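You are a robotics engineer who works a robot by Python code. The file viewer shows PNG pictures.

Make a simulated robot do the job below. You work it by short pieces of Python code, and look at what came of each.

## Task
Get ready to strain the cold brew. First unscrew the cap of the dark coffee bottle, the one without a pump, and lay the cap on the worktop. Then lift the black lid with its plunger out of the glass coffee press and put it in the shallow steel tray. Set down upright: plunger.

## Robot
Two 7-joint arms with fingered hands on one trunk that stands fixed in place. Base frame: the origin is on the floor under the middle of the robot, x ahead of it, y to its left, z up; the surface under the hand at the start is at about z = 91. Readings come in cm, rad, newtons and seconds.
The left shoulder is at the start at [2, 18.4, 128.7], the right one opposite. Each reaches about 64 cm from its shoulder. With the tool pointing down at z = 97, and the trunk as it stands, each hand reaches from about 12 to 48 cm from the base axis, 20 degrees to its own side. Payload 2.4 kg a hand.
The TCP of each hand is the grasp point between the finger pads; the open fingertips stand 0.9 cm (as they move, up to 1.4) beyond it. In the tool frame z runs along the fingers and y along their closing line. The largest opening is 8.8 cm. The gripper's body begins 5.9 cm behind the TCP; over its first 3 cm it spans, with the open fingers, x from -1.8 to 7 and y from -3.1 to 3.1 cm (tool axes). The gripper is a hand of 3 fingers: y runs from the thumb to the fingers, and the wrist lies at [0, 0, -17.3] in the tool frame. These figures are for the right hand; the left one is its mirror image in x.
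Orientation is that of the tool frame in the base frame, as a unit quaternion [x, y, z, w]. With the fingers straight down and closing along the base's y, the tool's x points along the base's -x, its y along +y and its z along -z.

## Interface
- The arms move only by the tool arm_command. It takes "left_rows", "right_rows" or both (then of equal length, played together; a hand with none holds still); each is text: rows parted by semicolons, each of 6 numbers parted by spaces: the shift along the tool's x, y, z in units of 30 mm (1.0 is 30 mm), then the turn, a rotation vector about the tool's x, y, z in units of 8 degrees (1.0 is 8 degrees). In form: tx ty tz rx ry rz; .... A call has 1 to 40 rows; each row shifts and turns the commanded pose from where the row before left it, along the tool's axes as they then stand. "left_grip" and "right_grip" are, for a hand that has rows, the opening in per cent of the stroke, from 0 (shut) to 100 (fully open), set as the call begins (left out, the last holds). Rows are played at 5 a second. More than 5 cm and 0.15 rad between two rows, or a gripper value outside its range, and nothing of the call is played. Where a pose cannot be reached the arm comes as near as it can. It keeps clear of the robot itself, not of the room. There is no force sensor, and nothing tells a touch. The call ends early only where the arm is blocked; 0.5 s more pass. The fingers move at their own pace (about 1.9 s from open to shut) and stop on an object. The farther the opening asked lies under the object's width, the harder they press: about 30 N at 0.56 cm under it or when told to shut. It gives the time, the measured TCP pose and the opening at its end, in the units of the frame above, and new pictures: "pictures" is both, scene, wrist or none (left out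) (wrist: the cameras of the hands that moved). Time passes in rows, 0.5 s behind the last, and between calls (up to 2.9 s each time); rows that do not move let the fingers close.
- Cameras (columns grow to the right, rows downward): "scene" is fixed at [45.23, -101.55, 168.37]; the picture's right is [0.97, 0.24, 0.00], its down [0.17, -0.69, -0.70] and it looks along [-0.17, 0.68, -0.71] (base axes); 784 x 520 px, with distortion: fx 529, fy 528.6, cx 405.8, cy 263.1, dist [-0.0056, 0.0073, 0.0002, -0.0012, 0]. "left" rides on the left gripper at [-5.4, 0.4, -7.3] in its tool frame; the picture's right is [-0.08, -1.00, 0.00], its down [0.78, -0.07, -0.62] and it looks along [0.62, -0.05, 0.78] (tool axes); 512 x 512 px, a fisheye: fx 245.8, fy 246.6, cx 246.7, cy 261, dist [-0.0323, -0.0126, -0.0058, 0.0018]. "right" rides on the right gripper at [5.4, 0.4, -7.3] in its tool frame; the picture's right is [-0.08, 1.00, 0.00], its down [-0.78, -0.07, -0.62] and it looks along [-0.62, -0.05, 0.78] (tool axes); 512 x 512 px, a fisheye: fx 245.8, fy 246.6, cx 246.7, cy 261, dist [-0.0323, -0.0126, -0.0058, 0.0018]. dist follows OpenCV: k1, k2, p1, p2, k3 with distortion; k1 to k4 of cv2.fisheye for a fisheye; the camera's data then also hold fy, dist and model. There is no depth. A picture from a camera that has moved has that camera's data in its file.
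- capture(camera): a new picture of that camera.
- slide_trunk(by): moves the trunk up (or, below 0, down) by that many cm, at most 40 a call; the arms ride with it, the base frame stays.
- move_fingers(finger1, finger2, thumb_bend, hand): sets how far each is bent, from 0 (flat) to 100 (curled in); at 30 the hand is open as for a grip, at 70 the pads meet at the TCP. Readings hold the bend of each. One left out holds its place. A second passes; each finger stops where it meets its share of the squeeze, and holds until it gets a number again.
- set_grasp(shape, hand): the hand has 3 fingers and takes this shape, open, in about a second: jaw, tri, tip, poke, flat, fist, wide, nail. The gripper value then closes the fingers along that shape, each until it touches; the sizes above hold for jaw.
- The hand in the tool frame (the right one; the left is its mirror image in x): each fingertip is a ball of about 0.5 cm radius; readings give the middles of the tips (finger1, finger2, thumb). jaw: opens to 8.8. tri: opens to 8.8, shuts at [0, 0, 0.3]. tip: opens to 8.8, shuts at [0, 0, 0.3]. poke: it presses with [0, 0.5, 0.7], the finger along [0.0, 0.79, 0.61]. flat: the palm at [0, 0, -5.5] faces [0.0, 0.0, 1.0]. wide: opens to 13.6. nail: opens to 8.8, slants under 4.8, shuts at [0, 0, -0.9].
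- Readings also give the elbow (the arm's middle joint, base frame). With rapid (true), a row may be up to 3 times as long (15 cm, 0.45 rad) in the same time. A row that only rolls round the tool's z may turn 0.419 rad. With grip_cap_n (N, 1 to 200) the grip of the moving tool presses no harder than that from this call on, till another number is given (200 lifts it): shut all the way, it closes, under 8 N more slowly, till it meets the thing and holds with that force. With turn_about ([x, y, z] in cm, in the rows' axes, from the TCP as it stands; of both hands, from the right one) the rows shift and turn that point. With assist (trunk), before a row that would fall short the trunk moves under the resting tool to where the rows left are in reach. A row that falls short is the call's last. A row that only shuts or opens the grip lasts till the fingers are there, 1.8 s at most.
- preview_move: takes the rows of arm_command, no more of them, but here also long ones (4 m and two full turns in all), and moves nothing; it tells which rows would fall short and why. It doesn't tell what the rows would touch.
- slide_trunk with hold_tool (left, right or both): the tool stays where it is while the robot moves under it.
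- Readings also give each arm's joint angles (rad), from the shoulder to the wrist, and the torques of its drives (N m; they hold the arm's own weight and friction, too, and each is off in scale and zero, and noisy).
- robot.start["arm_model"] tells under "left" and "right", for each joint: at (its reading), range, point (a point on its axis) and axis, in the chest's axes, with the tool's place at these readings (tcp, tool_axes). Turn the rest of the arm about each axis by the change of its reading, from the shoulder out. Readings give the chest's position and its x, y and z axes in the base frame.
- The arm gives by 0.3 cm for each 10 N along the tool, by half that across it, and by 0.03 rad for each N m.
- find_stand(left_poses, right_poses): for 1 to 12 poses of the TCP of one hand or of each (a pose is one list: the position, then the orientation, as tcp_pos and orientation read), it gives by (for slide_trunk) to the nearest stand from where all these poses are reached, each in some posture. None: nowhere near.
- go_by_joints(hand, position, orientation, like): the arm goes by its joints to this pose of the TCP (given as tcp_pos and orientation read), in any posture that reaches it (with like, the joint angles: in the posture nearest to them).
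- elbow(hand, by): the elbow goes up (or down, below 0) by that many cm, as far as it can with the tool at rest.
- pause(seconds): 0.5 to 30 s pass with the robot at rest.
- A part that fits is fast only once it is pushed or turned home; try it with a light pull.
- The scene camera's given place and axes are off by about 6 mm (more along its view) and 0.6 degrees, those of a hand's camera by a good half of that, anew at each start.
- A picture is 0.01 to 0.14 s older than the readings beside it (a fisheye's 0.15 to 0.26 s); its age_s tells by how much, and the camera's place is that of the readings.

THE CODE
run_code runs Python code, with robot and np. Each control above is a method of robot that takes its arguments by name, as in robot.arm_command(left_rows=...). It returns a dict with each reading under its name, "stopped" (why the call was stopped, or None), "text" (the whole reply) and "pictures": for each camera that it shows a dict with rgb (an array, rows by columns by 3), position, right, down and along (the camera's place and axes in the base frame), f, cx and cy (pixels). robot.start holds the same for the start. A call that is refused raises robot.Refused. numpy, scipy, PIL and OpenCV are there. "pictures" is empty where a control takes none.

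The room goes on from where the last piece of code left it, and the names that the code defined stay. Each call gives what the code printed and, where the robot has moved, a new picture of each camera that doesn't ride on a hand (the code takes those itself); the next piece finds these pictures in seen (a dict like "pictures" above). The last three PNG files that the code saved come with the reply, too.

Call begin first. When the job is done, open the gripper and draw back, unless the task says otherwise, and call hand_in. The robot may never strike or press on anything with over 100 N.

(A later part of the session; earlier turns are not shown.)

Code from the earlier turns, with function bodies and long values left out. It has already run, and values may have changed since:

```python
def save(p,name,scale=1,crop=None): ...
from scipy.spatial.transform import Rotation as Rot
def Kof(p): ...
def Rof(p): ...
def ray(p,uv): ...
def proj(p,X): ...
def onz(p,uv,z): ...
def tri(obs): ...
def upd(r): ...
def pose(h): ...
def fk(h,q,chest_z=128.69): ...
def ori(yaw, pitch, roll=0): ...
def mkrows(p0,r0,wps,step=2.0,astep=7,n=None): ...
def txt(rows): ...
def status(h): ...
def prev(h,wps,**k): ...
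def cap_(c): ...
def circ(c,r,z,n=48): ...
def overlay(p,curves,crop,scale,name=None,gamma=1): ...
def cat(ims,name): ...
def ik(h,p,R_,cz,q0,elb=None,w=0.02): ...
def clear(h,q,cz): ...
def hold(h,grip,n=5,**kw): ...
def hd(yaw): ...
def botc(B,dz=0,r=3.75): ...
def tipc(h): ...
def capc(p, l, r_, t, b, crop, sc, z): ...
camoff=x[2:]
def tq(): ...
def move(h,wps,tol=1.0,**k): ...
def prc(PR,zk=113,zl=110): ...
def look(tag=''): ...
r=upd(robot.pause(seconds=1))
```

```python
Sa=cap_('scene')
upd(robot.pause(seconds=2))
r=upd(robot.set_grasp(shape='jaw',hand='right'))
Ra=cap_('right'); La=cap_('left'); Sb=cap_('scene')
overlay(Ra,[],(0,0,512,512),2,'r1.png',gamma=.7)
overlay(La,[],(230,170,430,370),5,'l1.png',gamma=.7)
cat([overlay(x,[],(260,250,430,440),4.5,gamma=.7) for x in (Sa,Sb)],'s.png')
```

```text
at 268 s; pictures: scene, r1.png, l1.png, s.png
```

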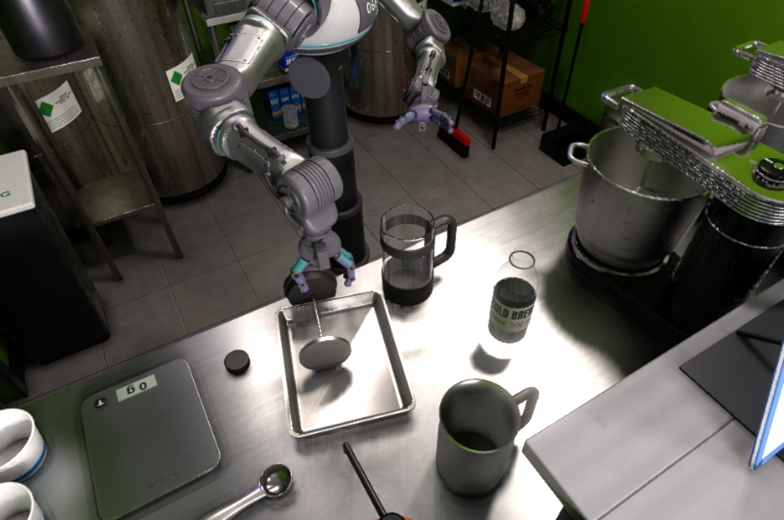

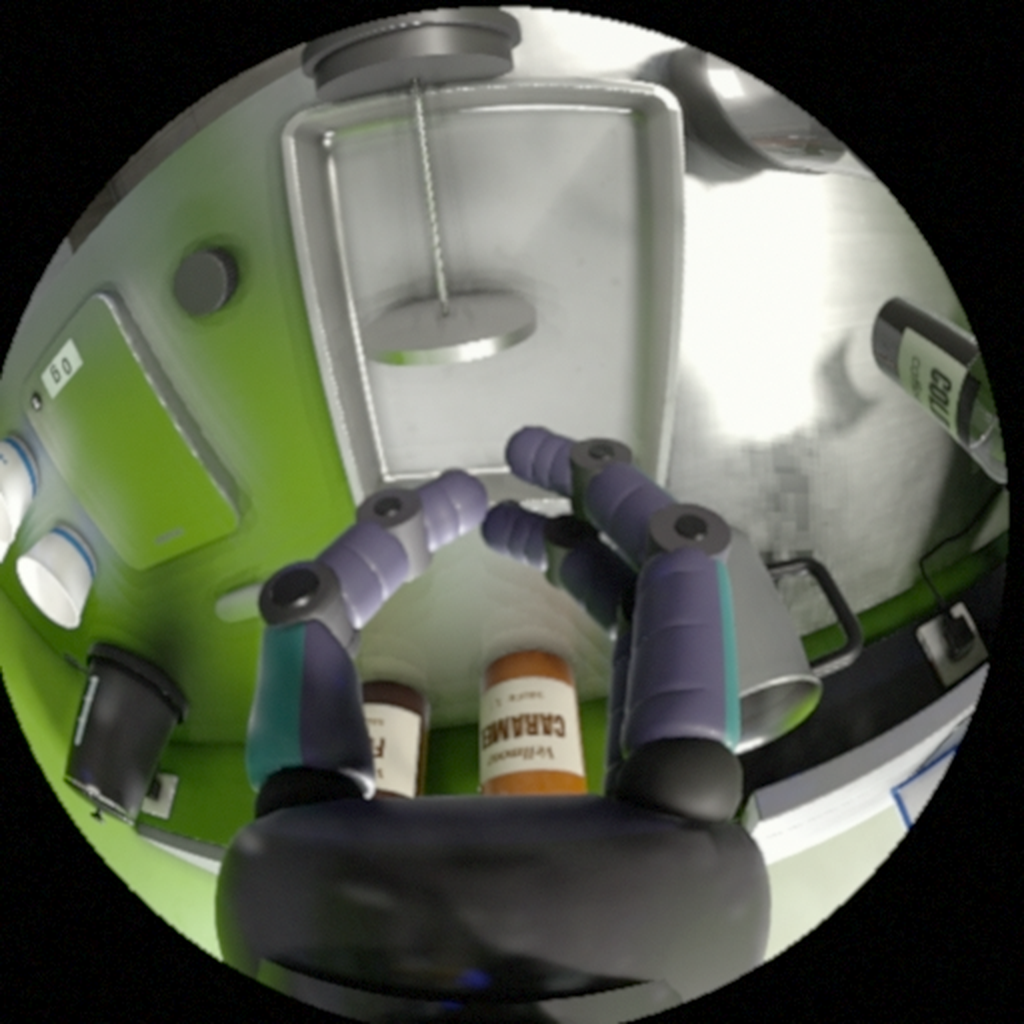

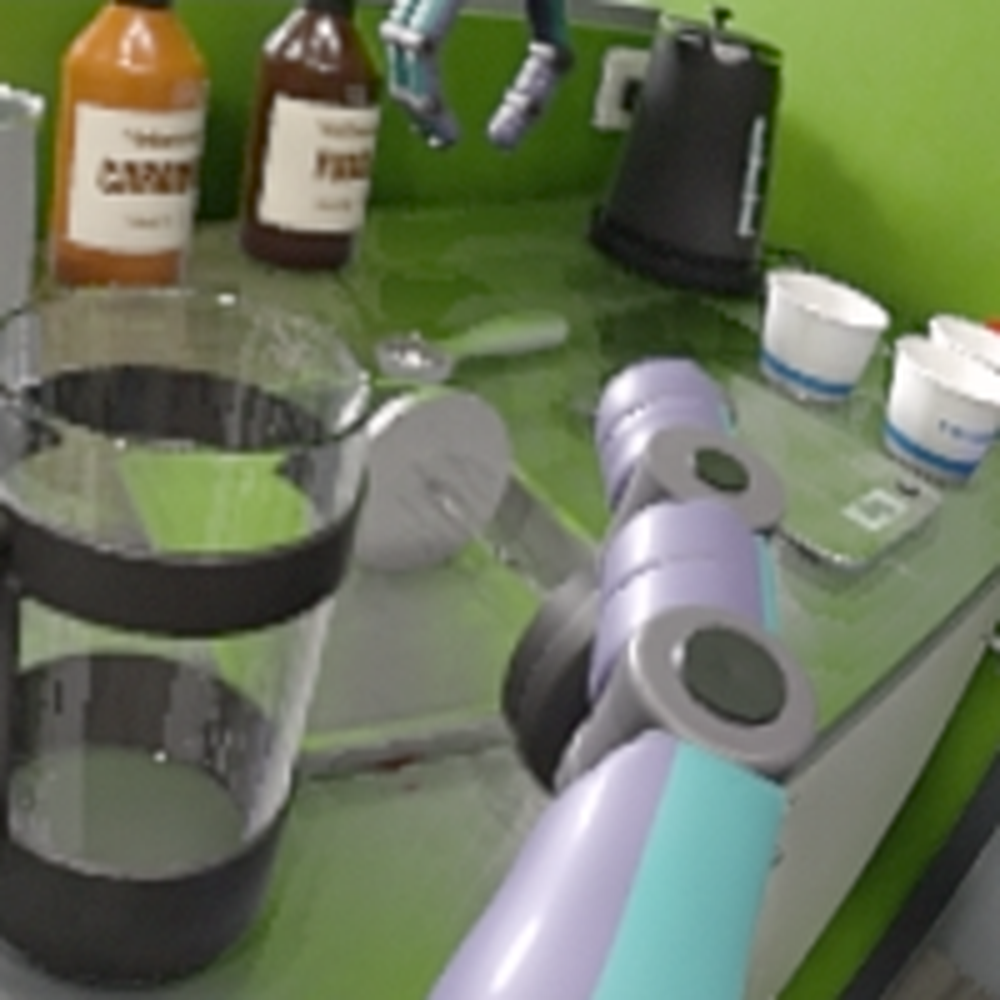

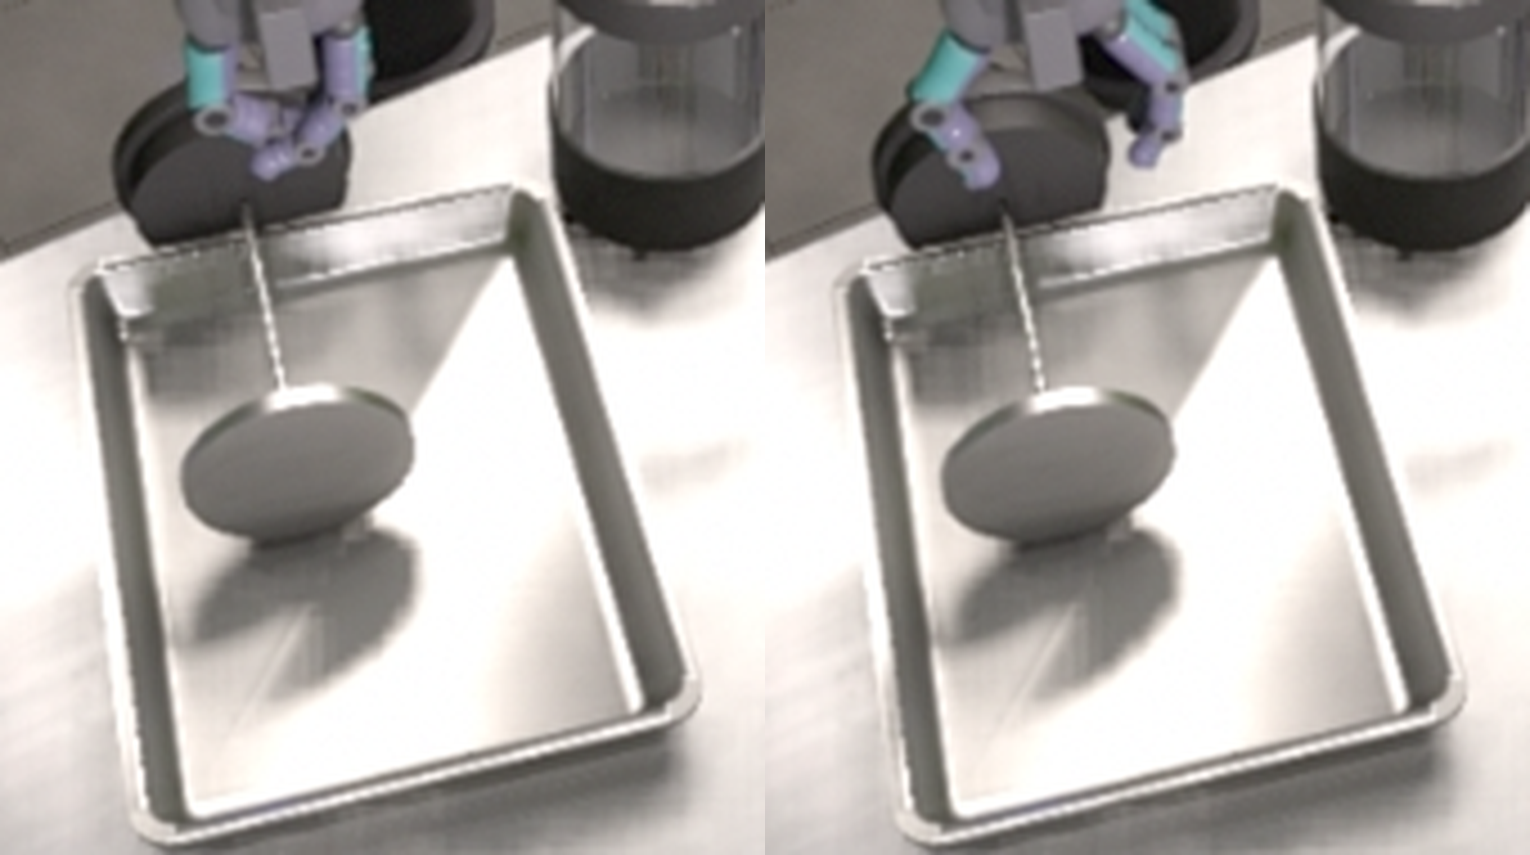

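```python
R0=Ra
wr=[([17,-49,110],ori(-105,90)),([13,-44.5,108],ori(-150,90))]
r=prev('right',wr,step=2,astep=8)
move('right',wr[:1],step=2,astep=8,grip=100); Rq1=cap_('right')
move('right',wr[1:],step=2,astep=8); Rq2=cap_('right')
overlay(Rq1,[],(0,0,512,512),2,'r1.png',gamma=.7); overlay(Rq2,[],(0,0,512,512),2,'r2.png',gamma=.7)
```

```text
12 every row is in reach
right fingertips at the last pose, as now bent (base frame): [[16.0, -48.2, 107.7], [14.7, -49.2, 107.8], [10.5, -40.2, 107.8]]
right tcp [ 16.78 -48.96 110.16] z [-0. -0. -1.] y [ 0.97 -0.26 -0.  ] w 8.8 q [2.403, 2.082, 0.894, 1.679, -1.934, -1.693, -0.028] el [-3.41, -40.21, 125.43] chest 134.28 stopped None
  err [-0.22  0.04  0.16] 0.16
right tcp [ 13.22 -44.6  108.08] z [-0. -0. -1.] y [ 0.5  -0.87 -0.  ] w 8.8 q [2.262, 2.288, 0.946, 1.974, -1.997, -1.682, 0.85] el [-8.14, -37.85, 124.08] chest 134.16 stopped None
  err [ 0.22 -0.1   0.08] 0.12
at 272 s; pictures: scene, r1.png, r2.png
```

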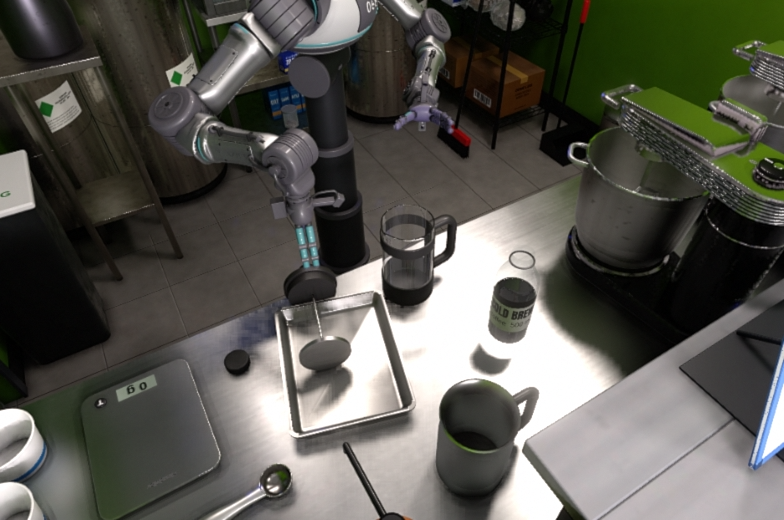

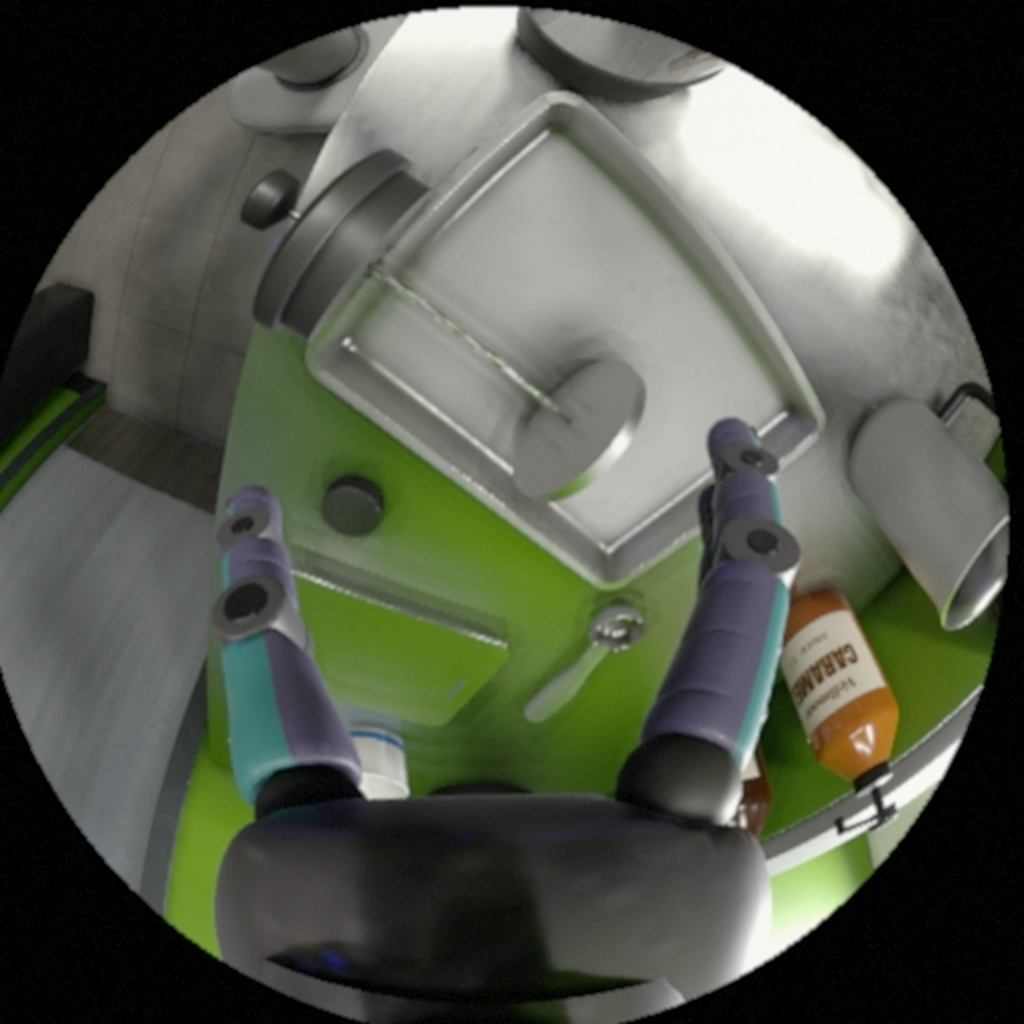

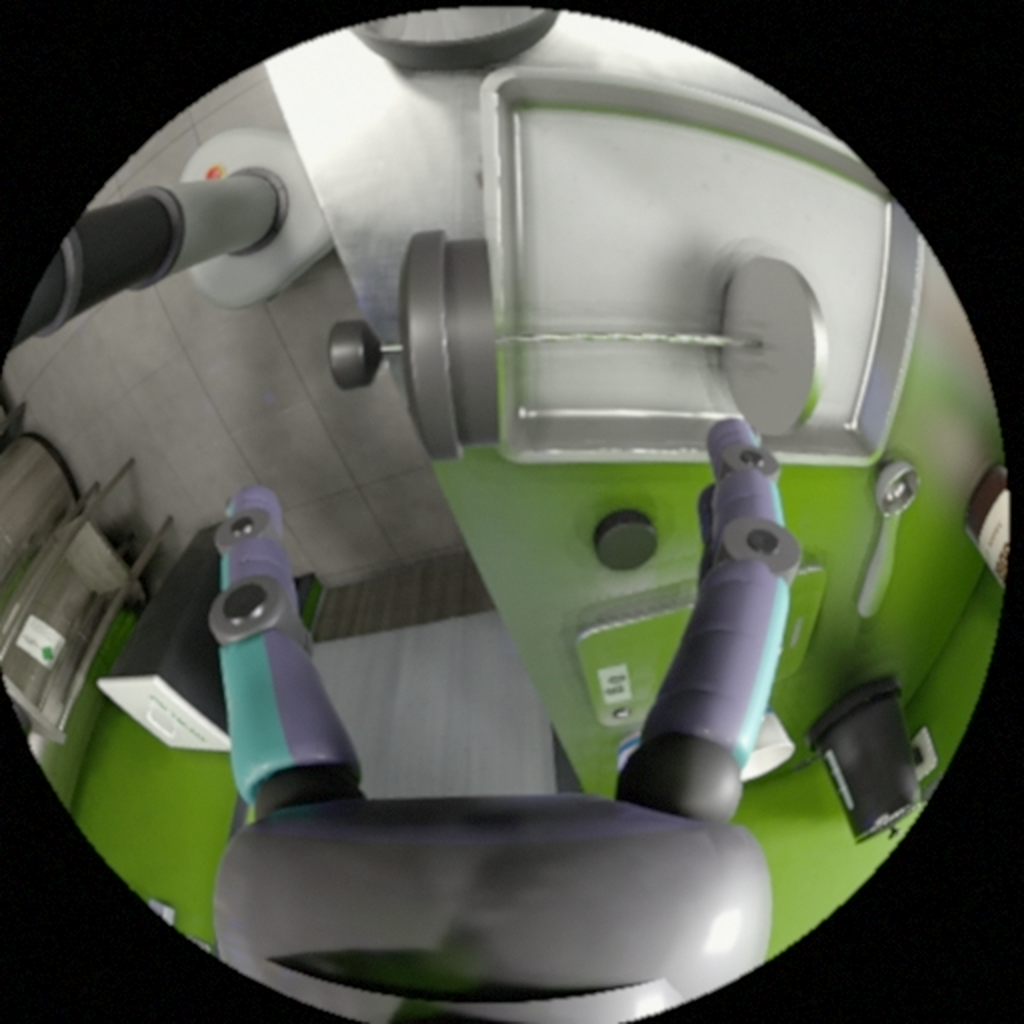

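```python
F,e=tri([(Rq2,(380.5,171.7)),(Rq1,(285,209.7)),(R0,(222.3,156.5))]); print(F,e)
Kn,e=tri([(Rq2,(176,177)),(Rq1,(134.5,99.5))]); print(Kn,e)
a=(Kn-F); print(np.linalg.norm(a),a/np.linalg.norm(a)); a/=np.linalg.norm(a)
def ring(c,a,r,n=48):
    u=np.cross(a,[0,0,1.]) if abs(a[2])<.9 else np.cross(a,[1.,0,0]); u/=np.linalg.norm(u); v=np.cross(a,u); t=np.linspace(0,2*np.pi,n)
    return c+r*(np.outer(np.cos(t),u)+np.outer(np.sin(t),v))
def plm(Kn,a): return [ring(Kn+a*s,a,r) for s,r in [(0.7,1.5),(-0.6,1.5),(-2.7,4.2),(-3.2,4.85),(-4.15,4.85),(-5.9,4.25),(-18.6,4.2),(-19.2,4.2)]]+[[Kn,Kn-19*a]]
overlay(Rq2,plm(Kn,a),(150,100,430,250),6,'r2.png',gamma=.7)
overlay(Rq1,plm(Kn,a),(110,60,340,260),6,'r1.png',gamma=.7)
```

```text
[ 18.69 -56.44  94.09] [0.1, 0.23, 0.27]
[  9.67 -39.48  95.63] [0.09, 0.09]
19.27337931135787 [-0.47  0.88  0.08]
at 272 s; pictures: r2.png, r1.png
```

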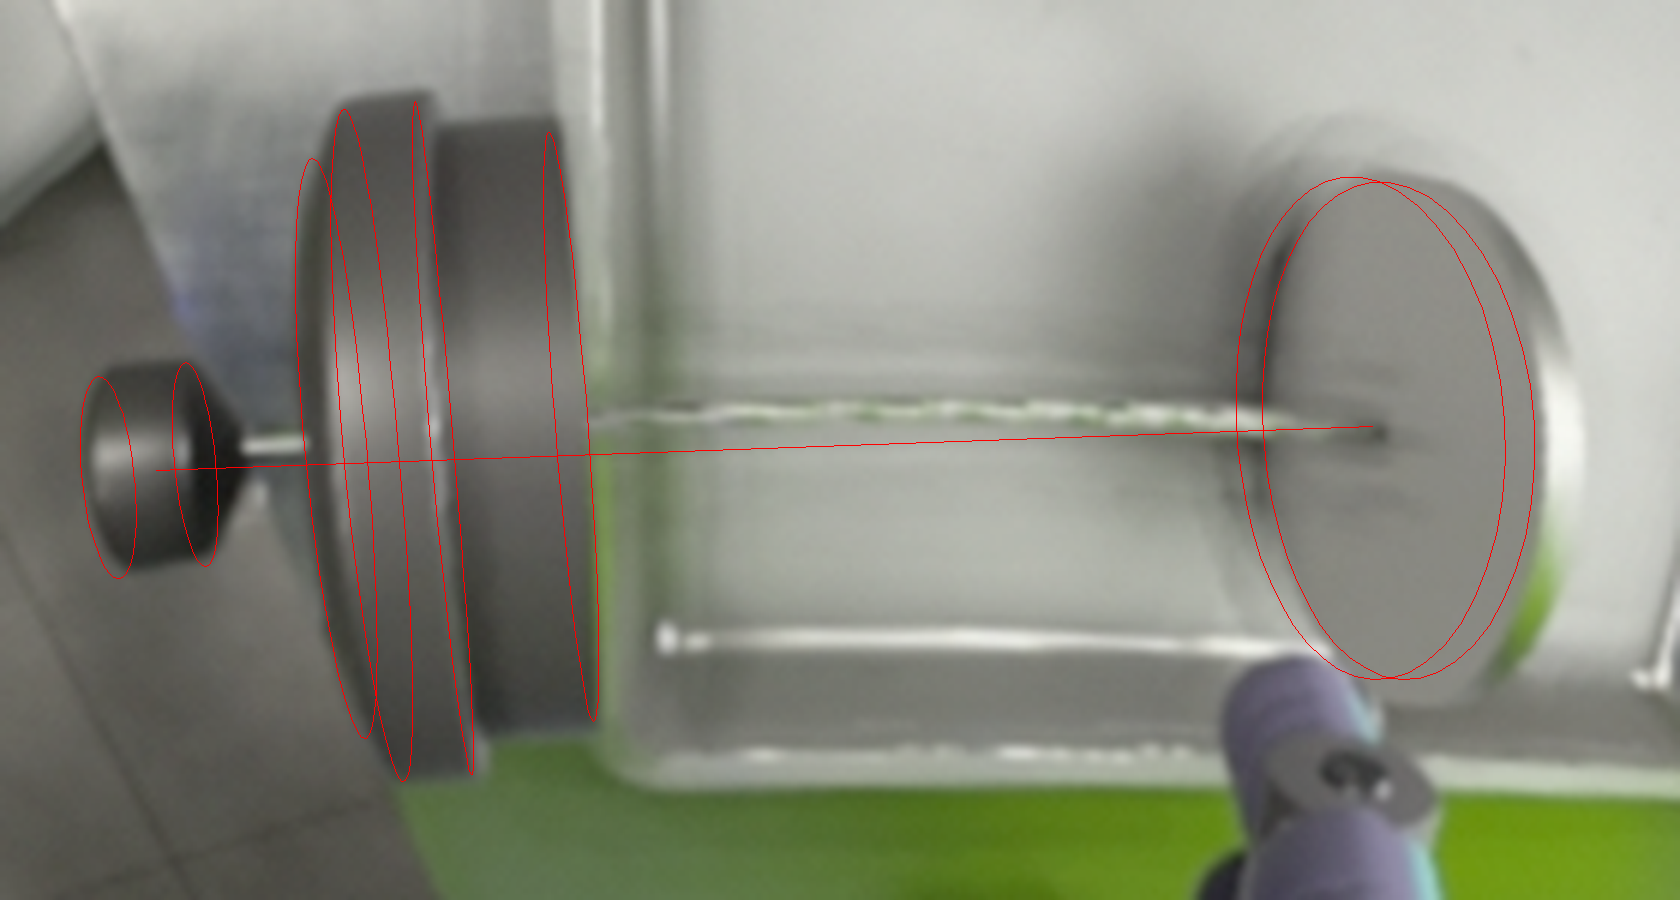

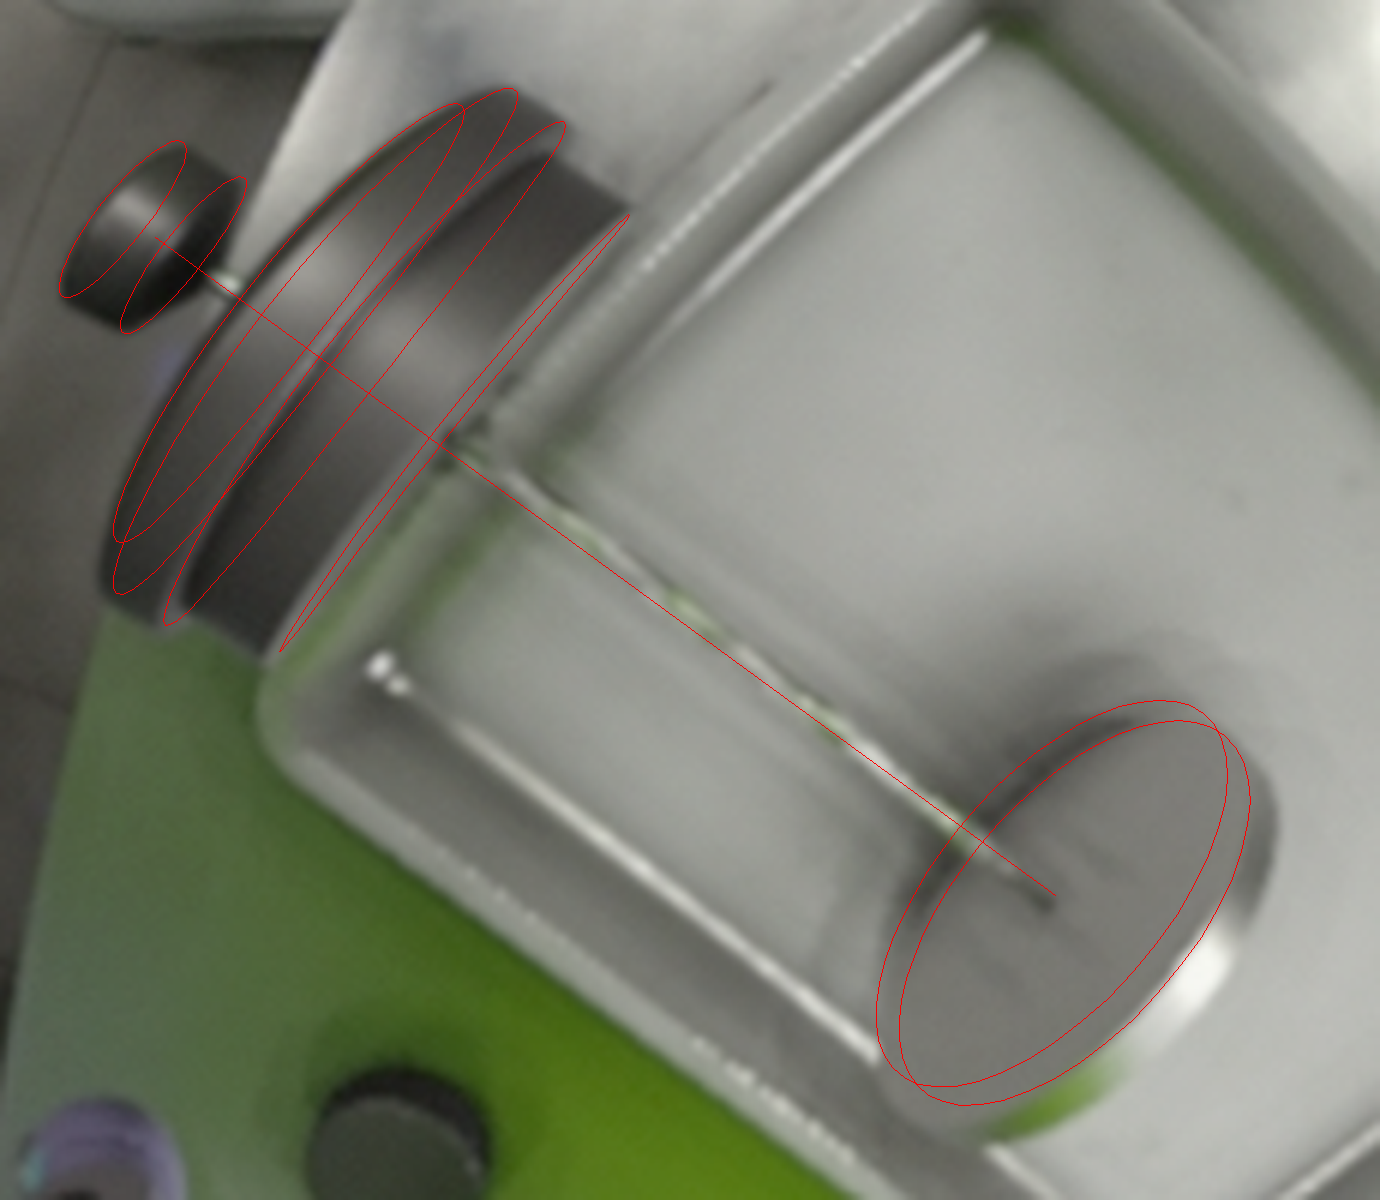

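```python
for p_,uf,uk in [(Rq2,(380.5,171.7),(176.3,176.5)),(Rq1,(284.5,210),(135,99.5))]:
    print(onz(p_,uf,95.35),onz(p_,uk,95.9))
F=onz(Rq2,(380.5,171.7),95.35); Kn=onz(Rq2,(176.3,176.5),95.9)
a=(Kn-F); print(np.linalg.norm(a)); a/=np.linalg.norm(a); print(a,np.degrees(np.arctan2(a[1],a[0])))
LC=Kn-4.3*a   # middle of the lid's thickness
yv=-a; zv=np.array([0,0,-1.]); zv=zv-(zv@yv)*yv; zv/=np.linalg.norm(zv); GD=Rot.from_matrix(np.array([np.cross(yv,zv),yv,zv]).T)
corr=-GD.as_matrix()[:,:2]@camoff
print(LC,corr)
move('right',[(LC+corr-7.5*zv,GD)],step=1.0)
Rq3=cap_('right'); overlay(Rq3,plm(Kn,a)+tipc('right'),(90,80,470,320),4.4,'r2.png',gamma=.7)
```

```text
[ 18.6  -55.67  95.35] [  9.93 -39.54  95.9 ]
[ 18.45 -55.66  95.35] [  9.74 -39.54  95.9 ]
18.311633564054556
[-0.47  0.88  0.03] 118.25317525375344
[ 11.97 -43.33  95.77] [ 0.01 -0.27 -0.01]
right tcp [ 12.12 -43.91 103.12] z [-0.02  0.02 -1.  ] y [ 0.48 -0.88 -0.03] w 8.8 q [2.26, 2.33, 0.785, 1.906, -2.059, -1.531, 0.848] el [-8.66, -37.11, 123.14] chest 134.16 stopped None
  err [ 0.04 -0.11 -0.14] 0.53
at 274 s; pictures: scene, r2.png
```

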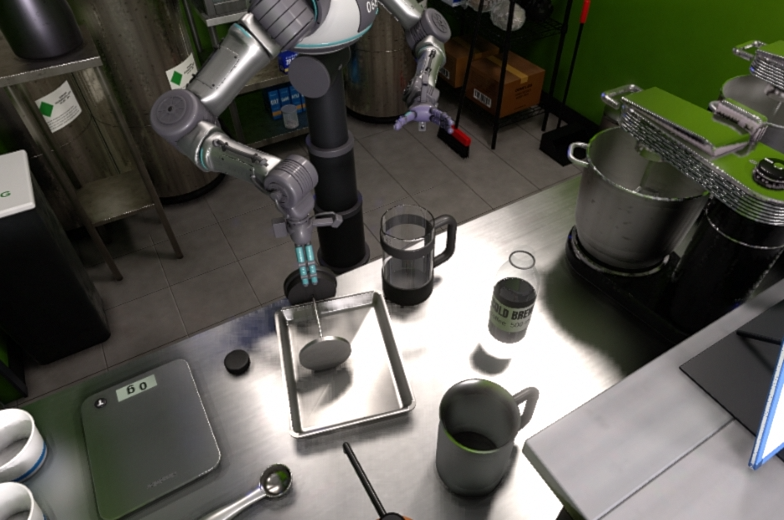

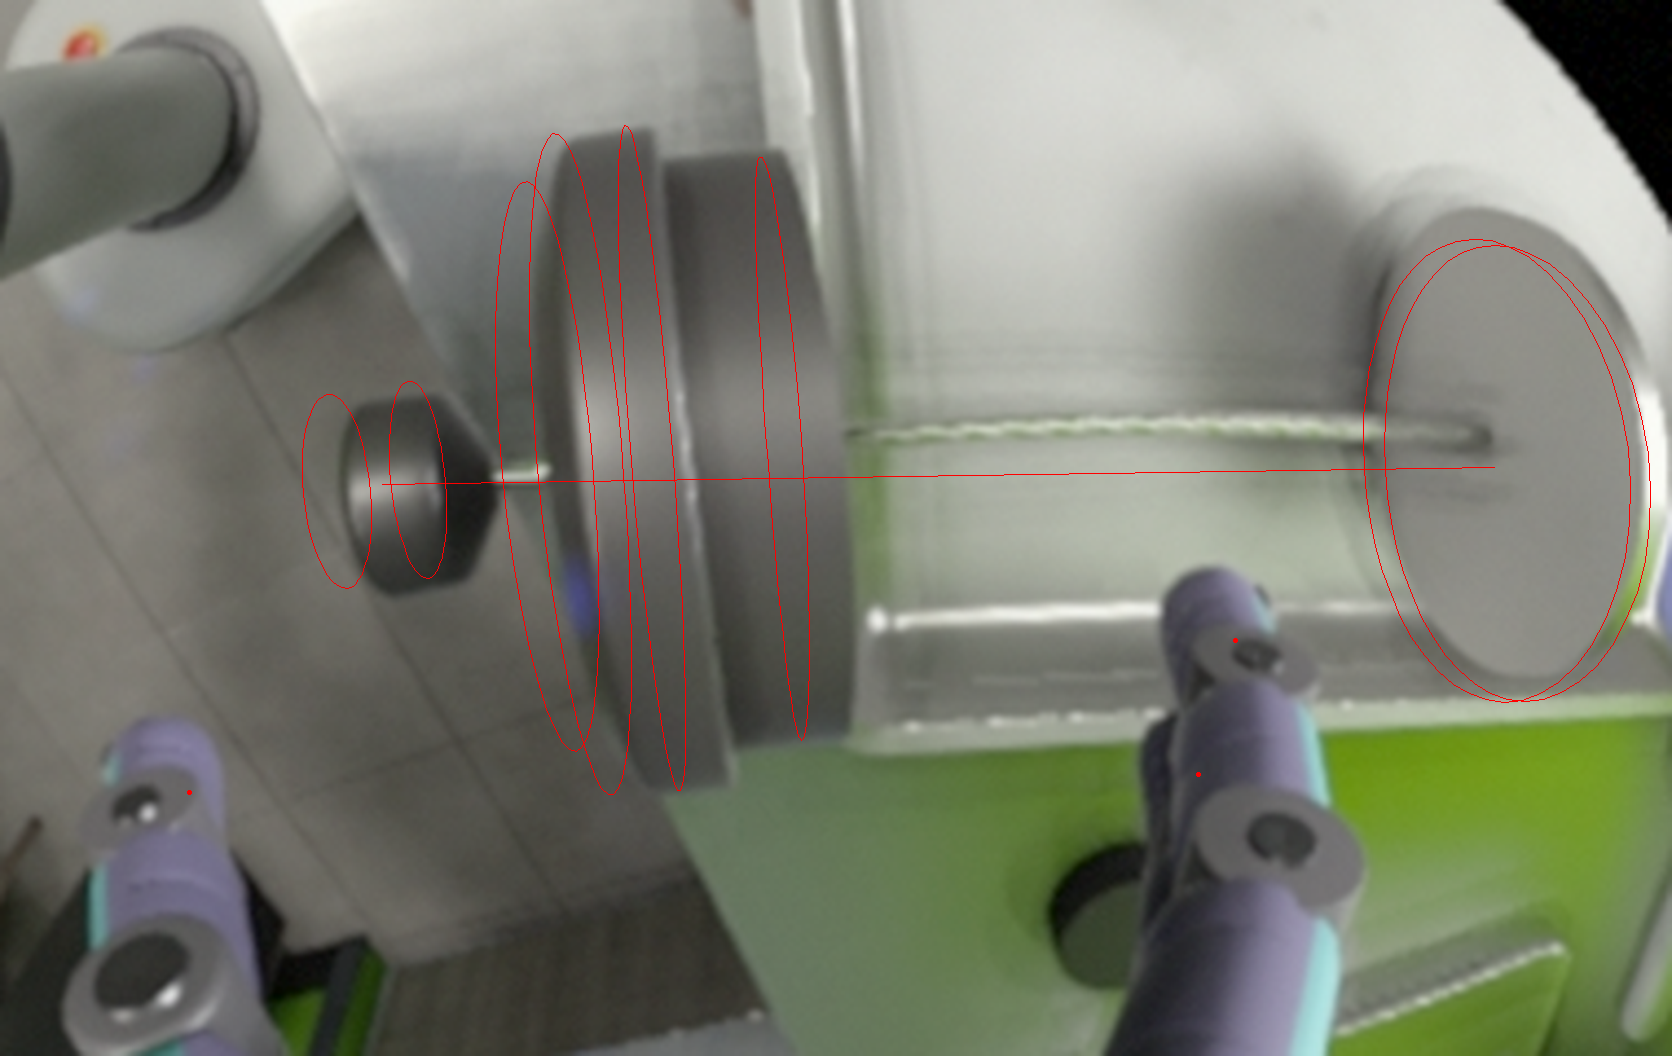

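```python
upd(robot.pause(seconds=0.6)); status('right')
Rq3=cap_('right'); overlay(Rq3,plm(Kn,a),(90,80,470,320),4.4,'r2.png',gamma=.7)
```

```text
right tcp [ 12.13 -43.93 103.09] z [-0.02  0.02 -1.  ] y [ 0.48 -0.88 -0.03] w 8.8 q [2.262, 2.328, 0.784, 1.904, -2.061, -1.529, 0.848] el [-8.27, -37.13, 123.14] chest 134.16 stopped None
at 274 s; pictures: scene, r2.png
```

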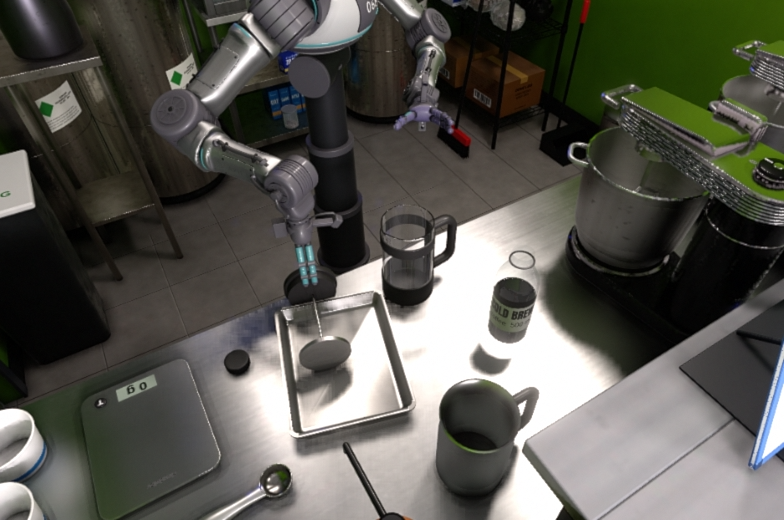

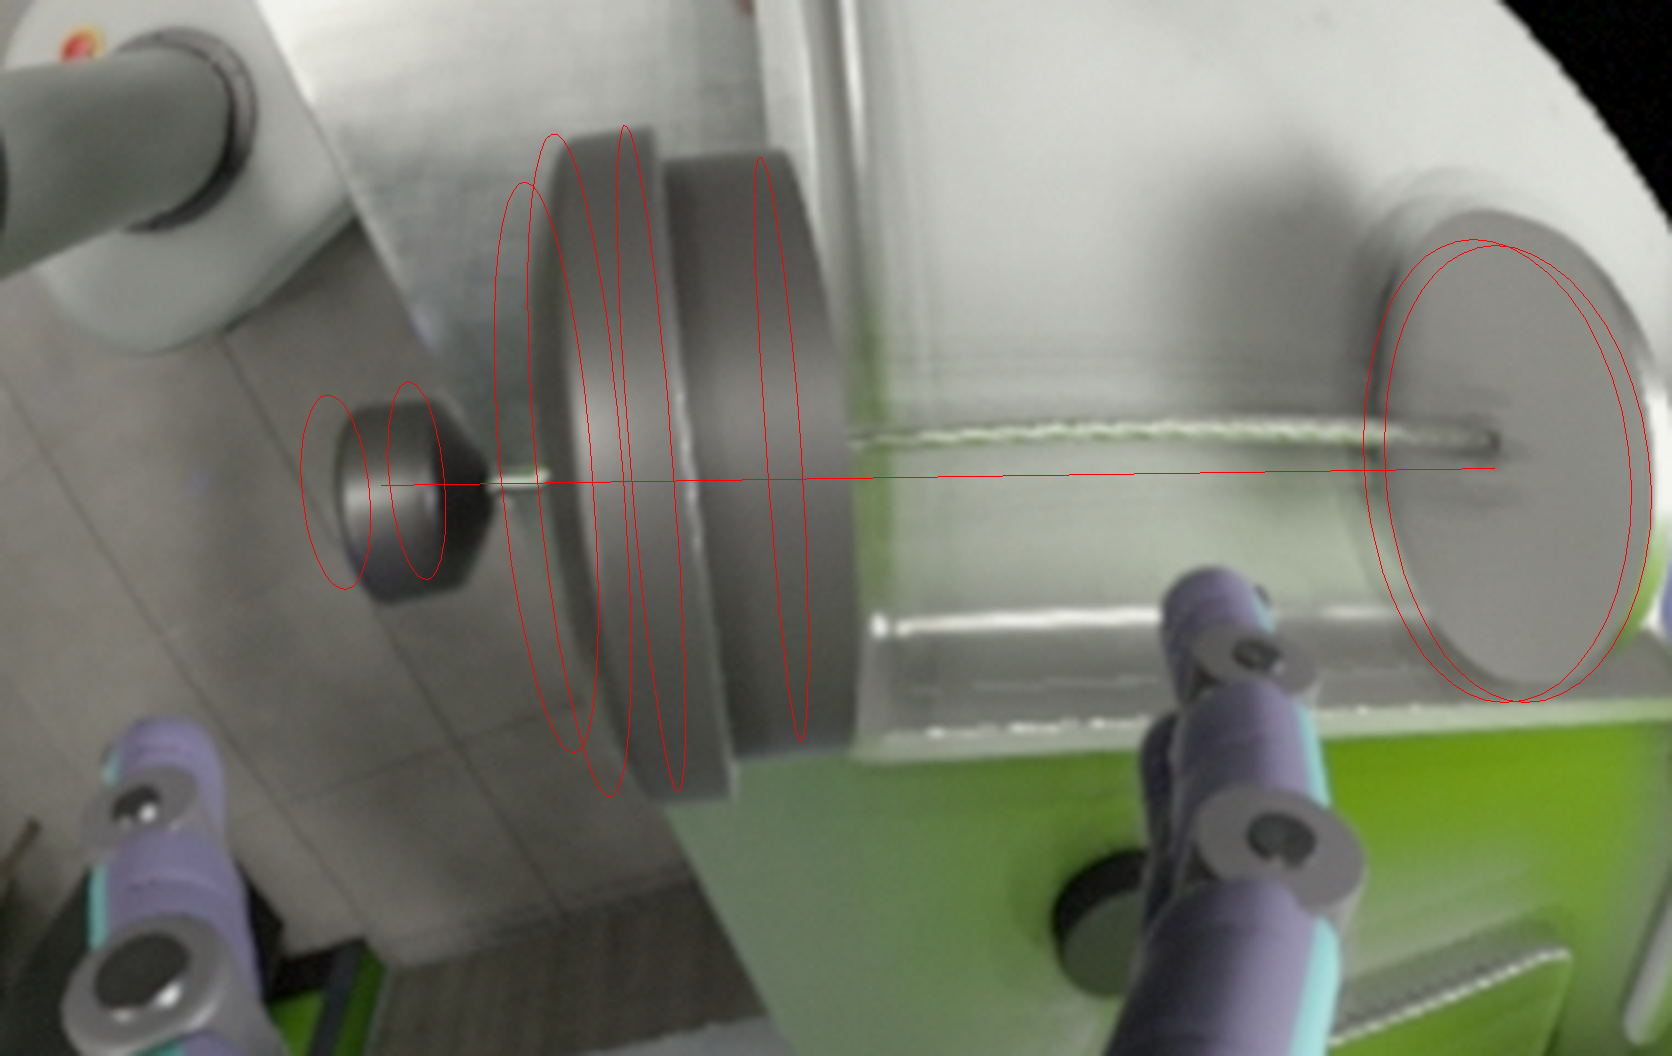

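```python
F=onz(Rq3,(429.3,179.5),95.35); Kn=onz(Rq3,(183.6,193.2),95.9)
a=(Kn-F); print(np.linalg.norm(a)); a/=np.linalg.norm(a); print(F,Kn,a,np.degrees(np.arctan2(a[1],a[0])))
def plm(Kn,a): return [ring(Kn+a*s,a,r) for s,r in [(0.6,1.5),(-0.7,1.5),(-2.7,4.2),(-3.2,4.85),(-4.2,4.85),(-5.9,4.3),(-18.2,4.25),(-18.8,4.25)]]+[[Kn-a*s for s in np.linspace(0,18.2,20)]]
overlay(Rq3,plm(Kn,a),(90,80,470,320),4.4,'r2.png',gamma=.7)
```

```text
18.39971618709037
[ 19.33 -55.87  95.35] [  9.88 -40.1   95.9 ] [-0.51  0.86  0.03] 120.93553705355488
at 274 s; pictures: r2.png
```

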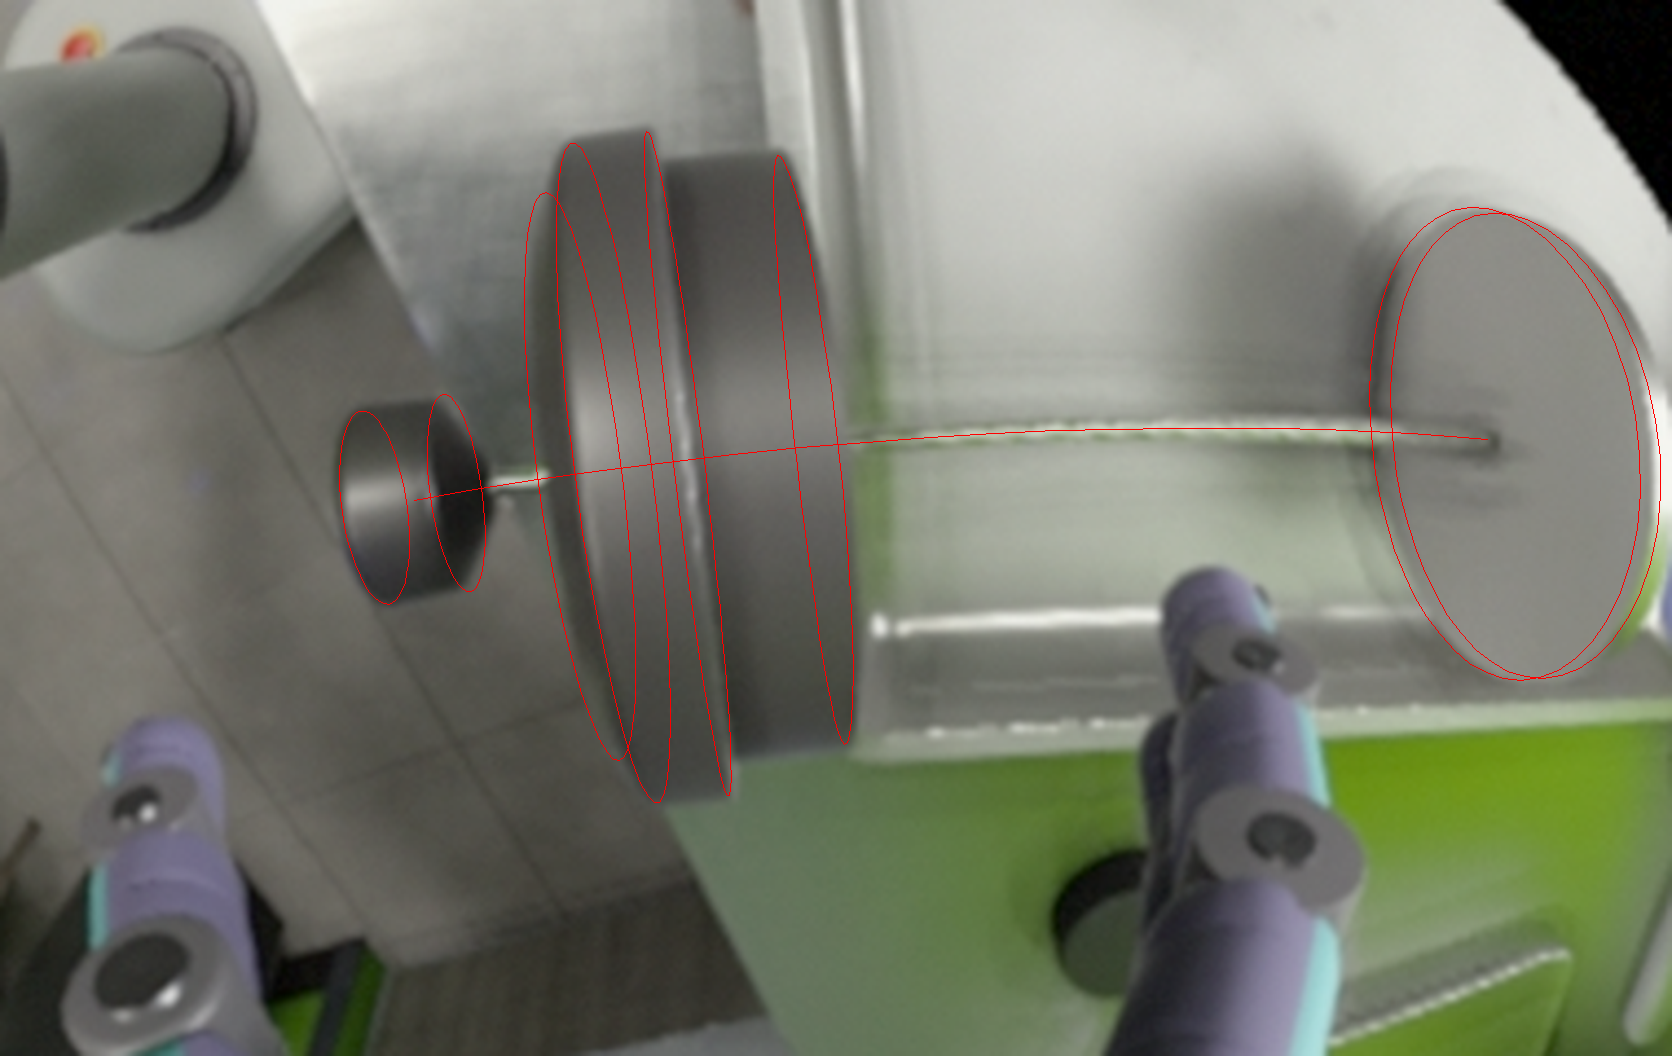

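```python
LC=Kn-4.35*a
yv=-a; zv=np.array([0,0,-1.]); zv=zv-(zv@yv)*yv; zv/=np.linalg.norm(zv); GD=Rot.from_matrix(np.array([np.cross(yv,zv),yv,zv]).T)
corr=-GD.as_matrix()[:,:2]@camoff
PG=LC+corr-3.1*zv; print(PG)
T=np.array([21.0,-55.3])
def up_ori(az,pitch): return ori(az,pitch,-90)
print(up_ori(-59,90).as_matrix(),up_ori(-59,0).as_matrix())
az=-59
PF=np.r_[T,105.7]-3.1*hd(az)
way=[(PG+[0,0,8],GD),([15,-51,119],ori(-149,90)),([15,-52,119],ori(-60,90)),([15,-52,119],up_ori(az,90)),([17,-53,116],up_ori(az,45)),(PF+[0,0,7],up_ori(az,0)),(PF,up_ori(az,0)),(PF-7*hd(az),up_ori(az,0))]
prev('right',[(PG,GD)]+way,step=5,astep=14)
```

```text
[ 12.18 -44.18  98.86]
[[-0.86 -0.52  0.  ]
 [-0.52  0.86 -0.  ]
 [-0.   -0.   -1.  ]] [[-0.86  0.    0.52]
 [-0.52  0.   -0.86]
 [-0.   -1.   -0.  ]]
32 right hand would fall short: row 26, 27, 28, 29, 30, 31, 32 (row 26: joint 5 at its end (1 is at the shoulder); short by 1.0 cm and 0.192 rad; another posture of the arm reaches the last pose; with assist the robot looks for a place from which the rows are in reach)
right fingertips at the last pose, as now bent (base frame): [[15.2, -47.2, 100.8], [16.6, -46.4, 100.8], [15.8, -46.8, 110.7]]
at 274 s; pictures: scene
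```

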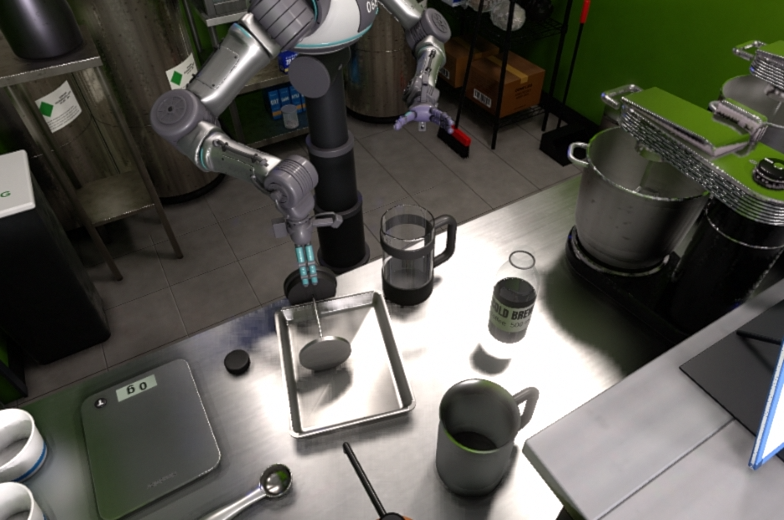

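```python
def mkway(az,zt=119):
    PF=np.r_[T,105.7]-3.1*hd(az)
    return [(PG+[0,0,8],GD),([15,-51,zt],ori(-149,90)),([15,-52,zt],ori(-60,90)),([15,-52,zt],up_ori(-59,90)),([17,-53,zt-3],up_ori((az-59)/2,45)),(PF+[0,0,7],up_ori(az,0)),(PF,up_ori(az,0)),(PF-6*hd(az),up_ori(az,0))]
for az in (-40,-25,-10,5):
    print(az,end=' '); prev('right',[(PG,GD)]+mkway(az),step=5,astep=14)
```

```text
-40 32 right hand would fall short: row 26, 27, 28, 29, 30, 31, 32 (row 26: joint 2, 5 at its end (1 is at the shoulder); short by 0.3 cm and 0.052 rad; another posture of the arm reaches the last pose; with assist the robot looks for a place from which the rows are in reach)
right fingertips at the last pose, as now bent (base frame): [[13.7, -50.1, 100.8], [14.7, -48.9, 100.8], [14.1, -49.5, 110.7]]
-25 32 right hand would fall short: row 27, 28, 29 (row 27: joint 2, 5 at its end (1 is at the shoulder); short by 0.4 cm and 0.087 rad; another posture of the arm reaches the last pose; with assist the robot looks for a place from which the rows are in reach)
right fingertips at the last pose, as now bent (base frame): [[12.7, -52.2, 100.8], [13.3, -50.7, 100.8], [12.9, -51.4, 110.7]]
-10 32 every row is in reach
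right fingertips at the last pose, as now bent (base frame): [[12.1, -54.4, 100.8], [12.4, -52.8, 100.8], [12.2, -53.6, 110.7]]
5 32 right hand would fall short: row 30, 31, 32 (row 30: the arm is stretched; short by 2.9 cm and 0.0 rad; the last pose is in reach with the trunk moved by -15.0 cm; with assist the robot looks for a place from which the rows are in reach)
right fingertips at the last pose, as now bent (base frame): [[12.3, -56.6, 100.8], [12.1, -55.1, 100.8], [12.1, -55.9, 110.7]]
at 274 s; pictures: scene
```

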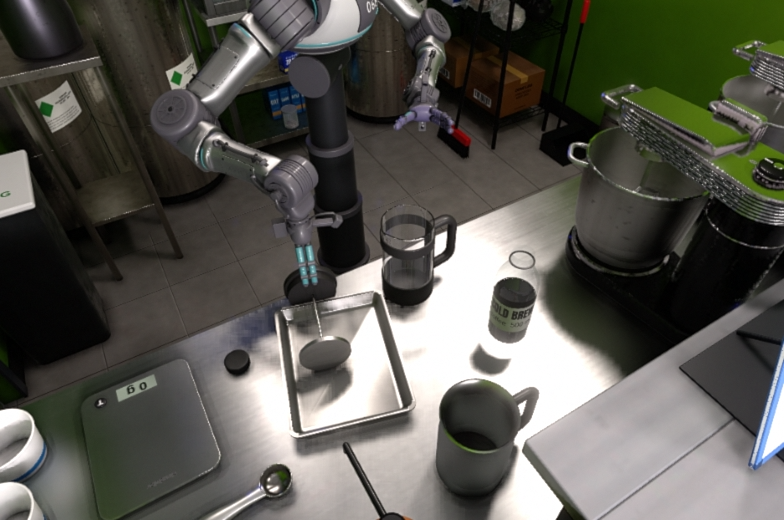

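```python
def snap(c):
    return cap_(c)
move('right',[(PG-3.5*zv,GD)],step=0.8,grip=65)
hold('right',65,3)
move('right',[(PG,GD)],step=0.6)
upd(robot.pause(seconds=0.5))
Rq4=cap_('right'); overlay(Rq4,plm(Kn,a)+tipc('right'),(60,80,490,400),3.6,'r2.png',gamma=.7)
```

```text
right tcp [ 12.27 -44.06 102.45] z [-0.01  0.03 -1.  ] y [ 0.51 -0.86 -0.03] w 6.66 q [2.267, 2.32, 0.759, 1.864, -2.053, -1.496, 0.791] el [-8.09, -37.4, 123.02] chest 134.16 stopped None
  err [0.03 0.21 0.09] 0.38
w 5.73 tips [[0.76, 3.37, 0.42], [-0.8, 3.49, 0.43], [0.11, -3.33, 0.29]] bend [44.0, 44.0, 44.0] None
right tcp [ 12.13 -44.26  98.83] z [-0.01  0.02 -1.  ] y [ 0.51 -0.86 -0.03] w 5.74 q [2.335, 2.334, 0.62, 1.758, -2.115, -1.384, 0.761] el [-7.75, -36.83, 122.04] chest 134.16 stopped None
  err [-0.05 -0.08 -0.03] 0.28
at 278 s; pictures: scene, r2.png
```

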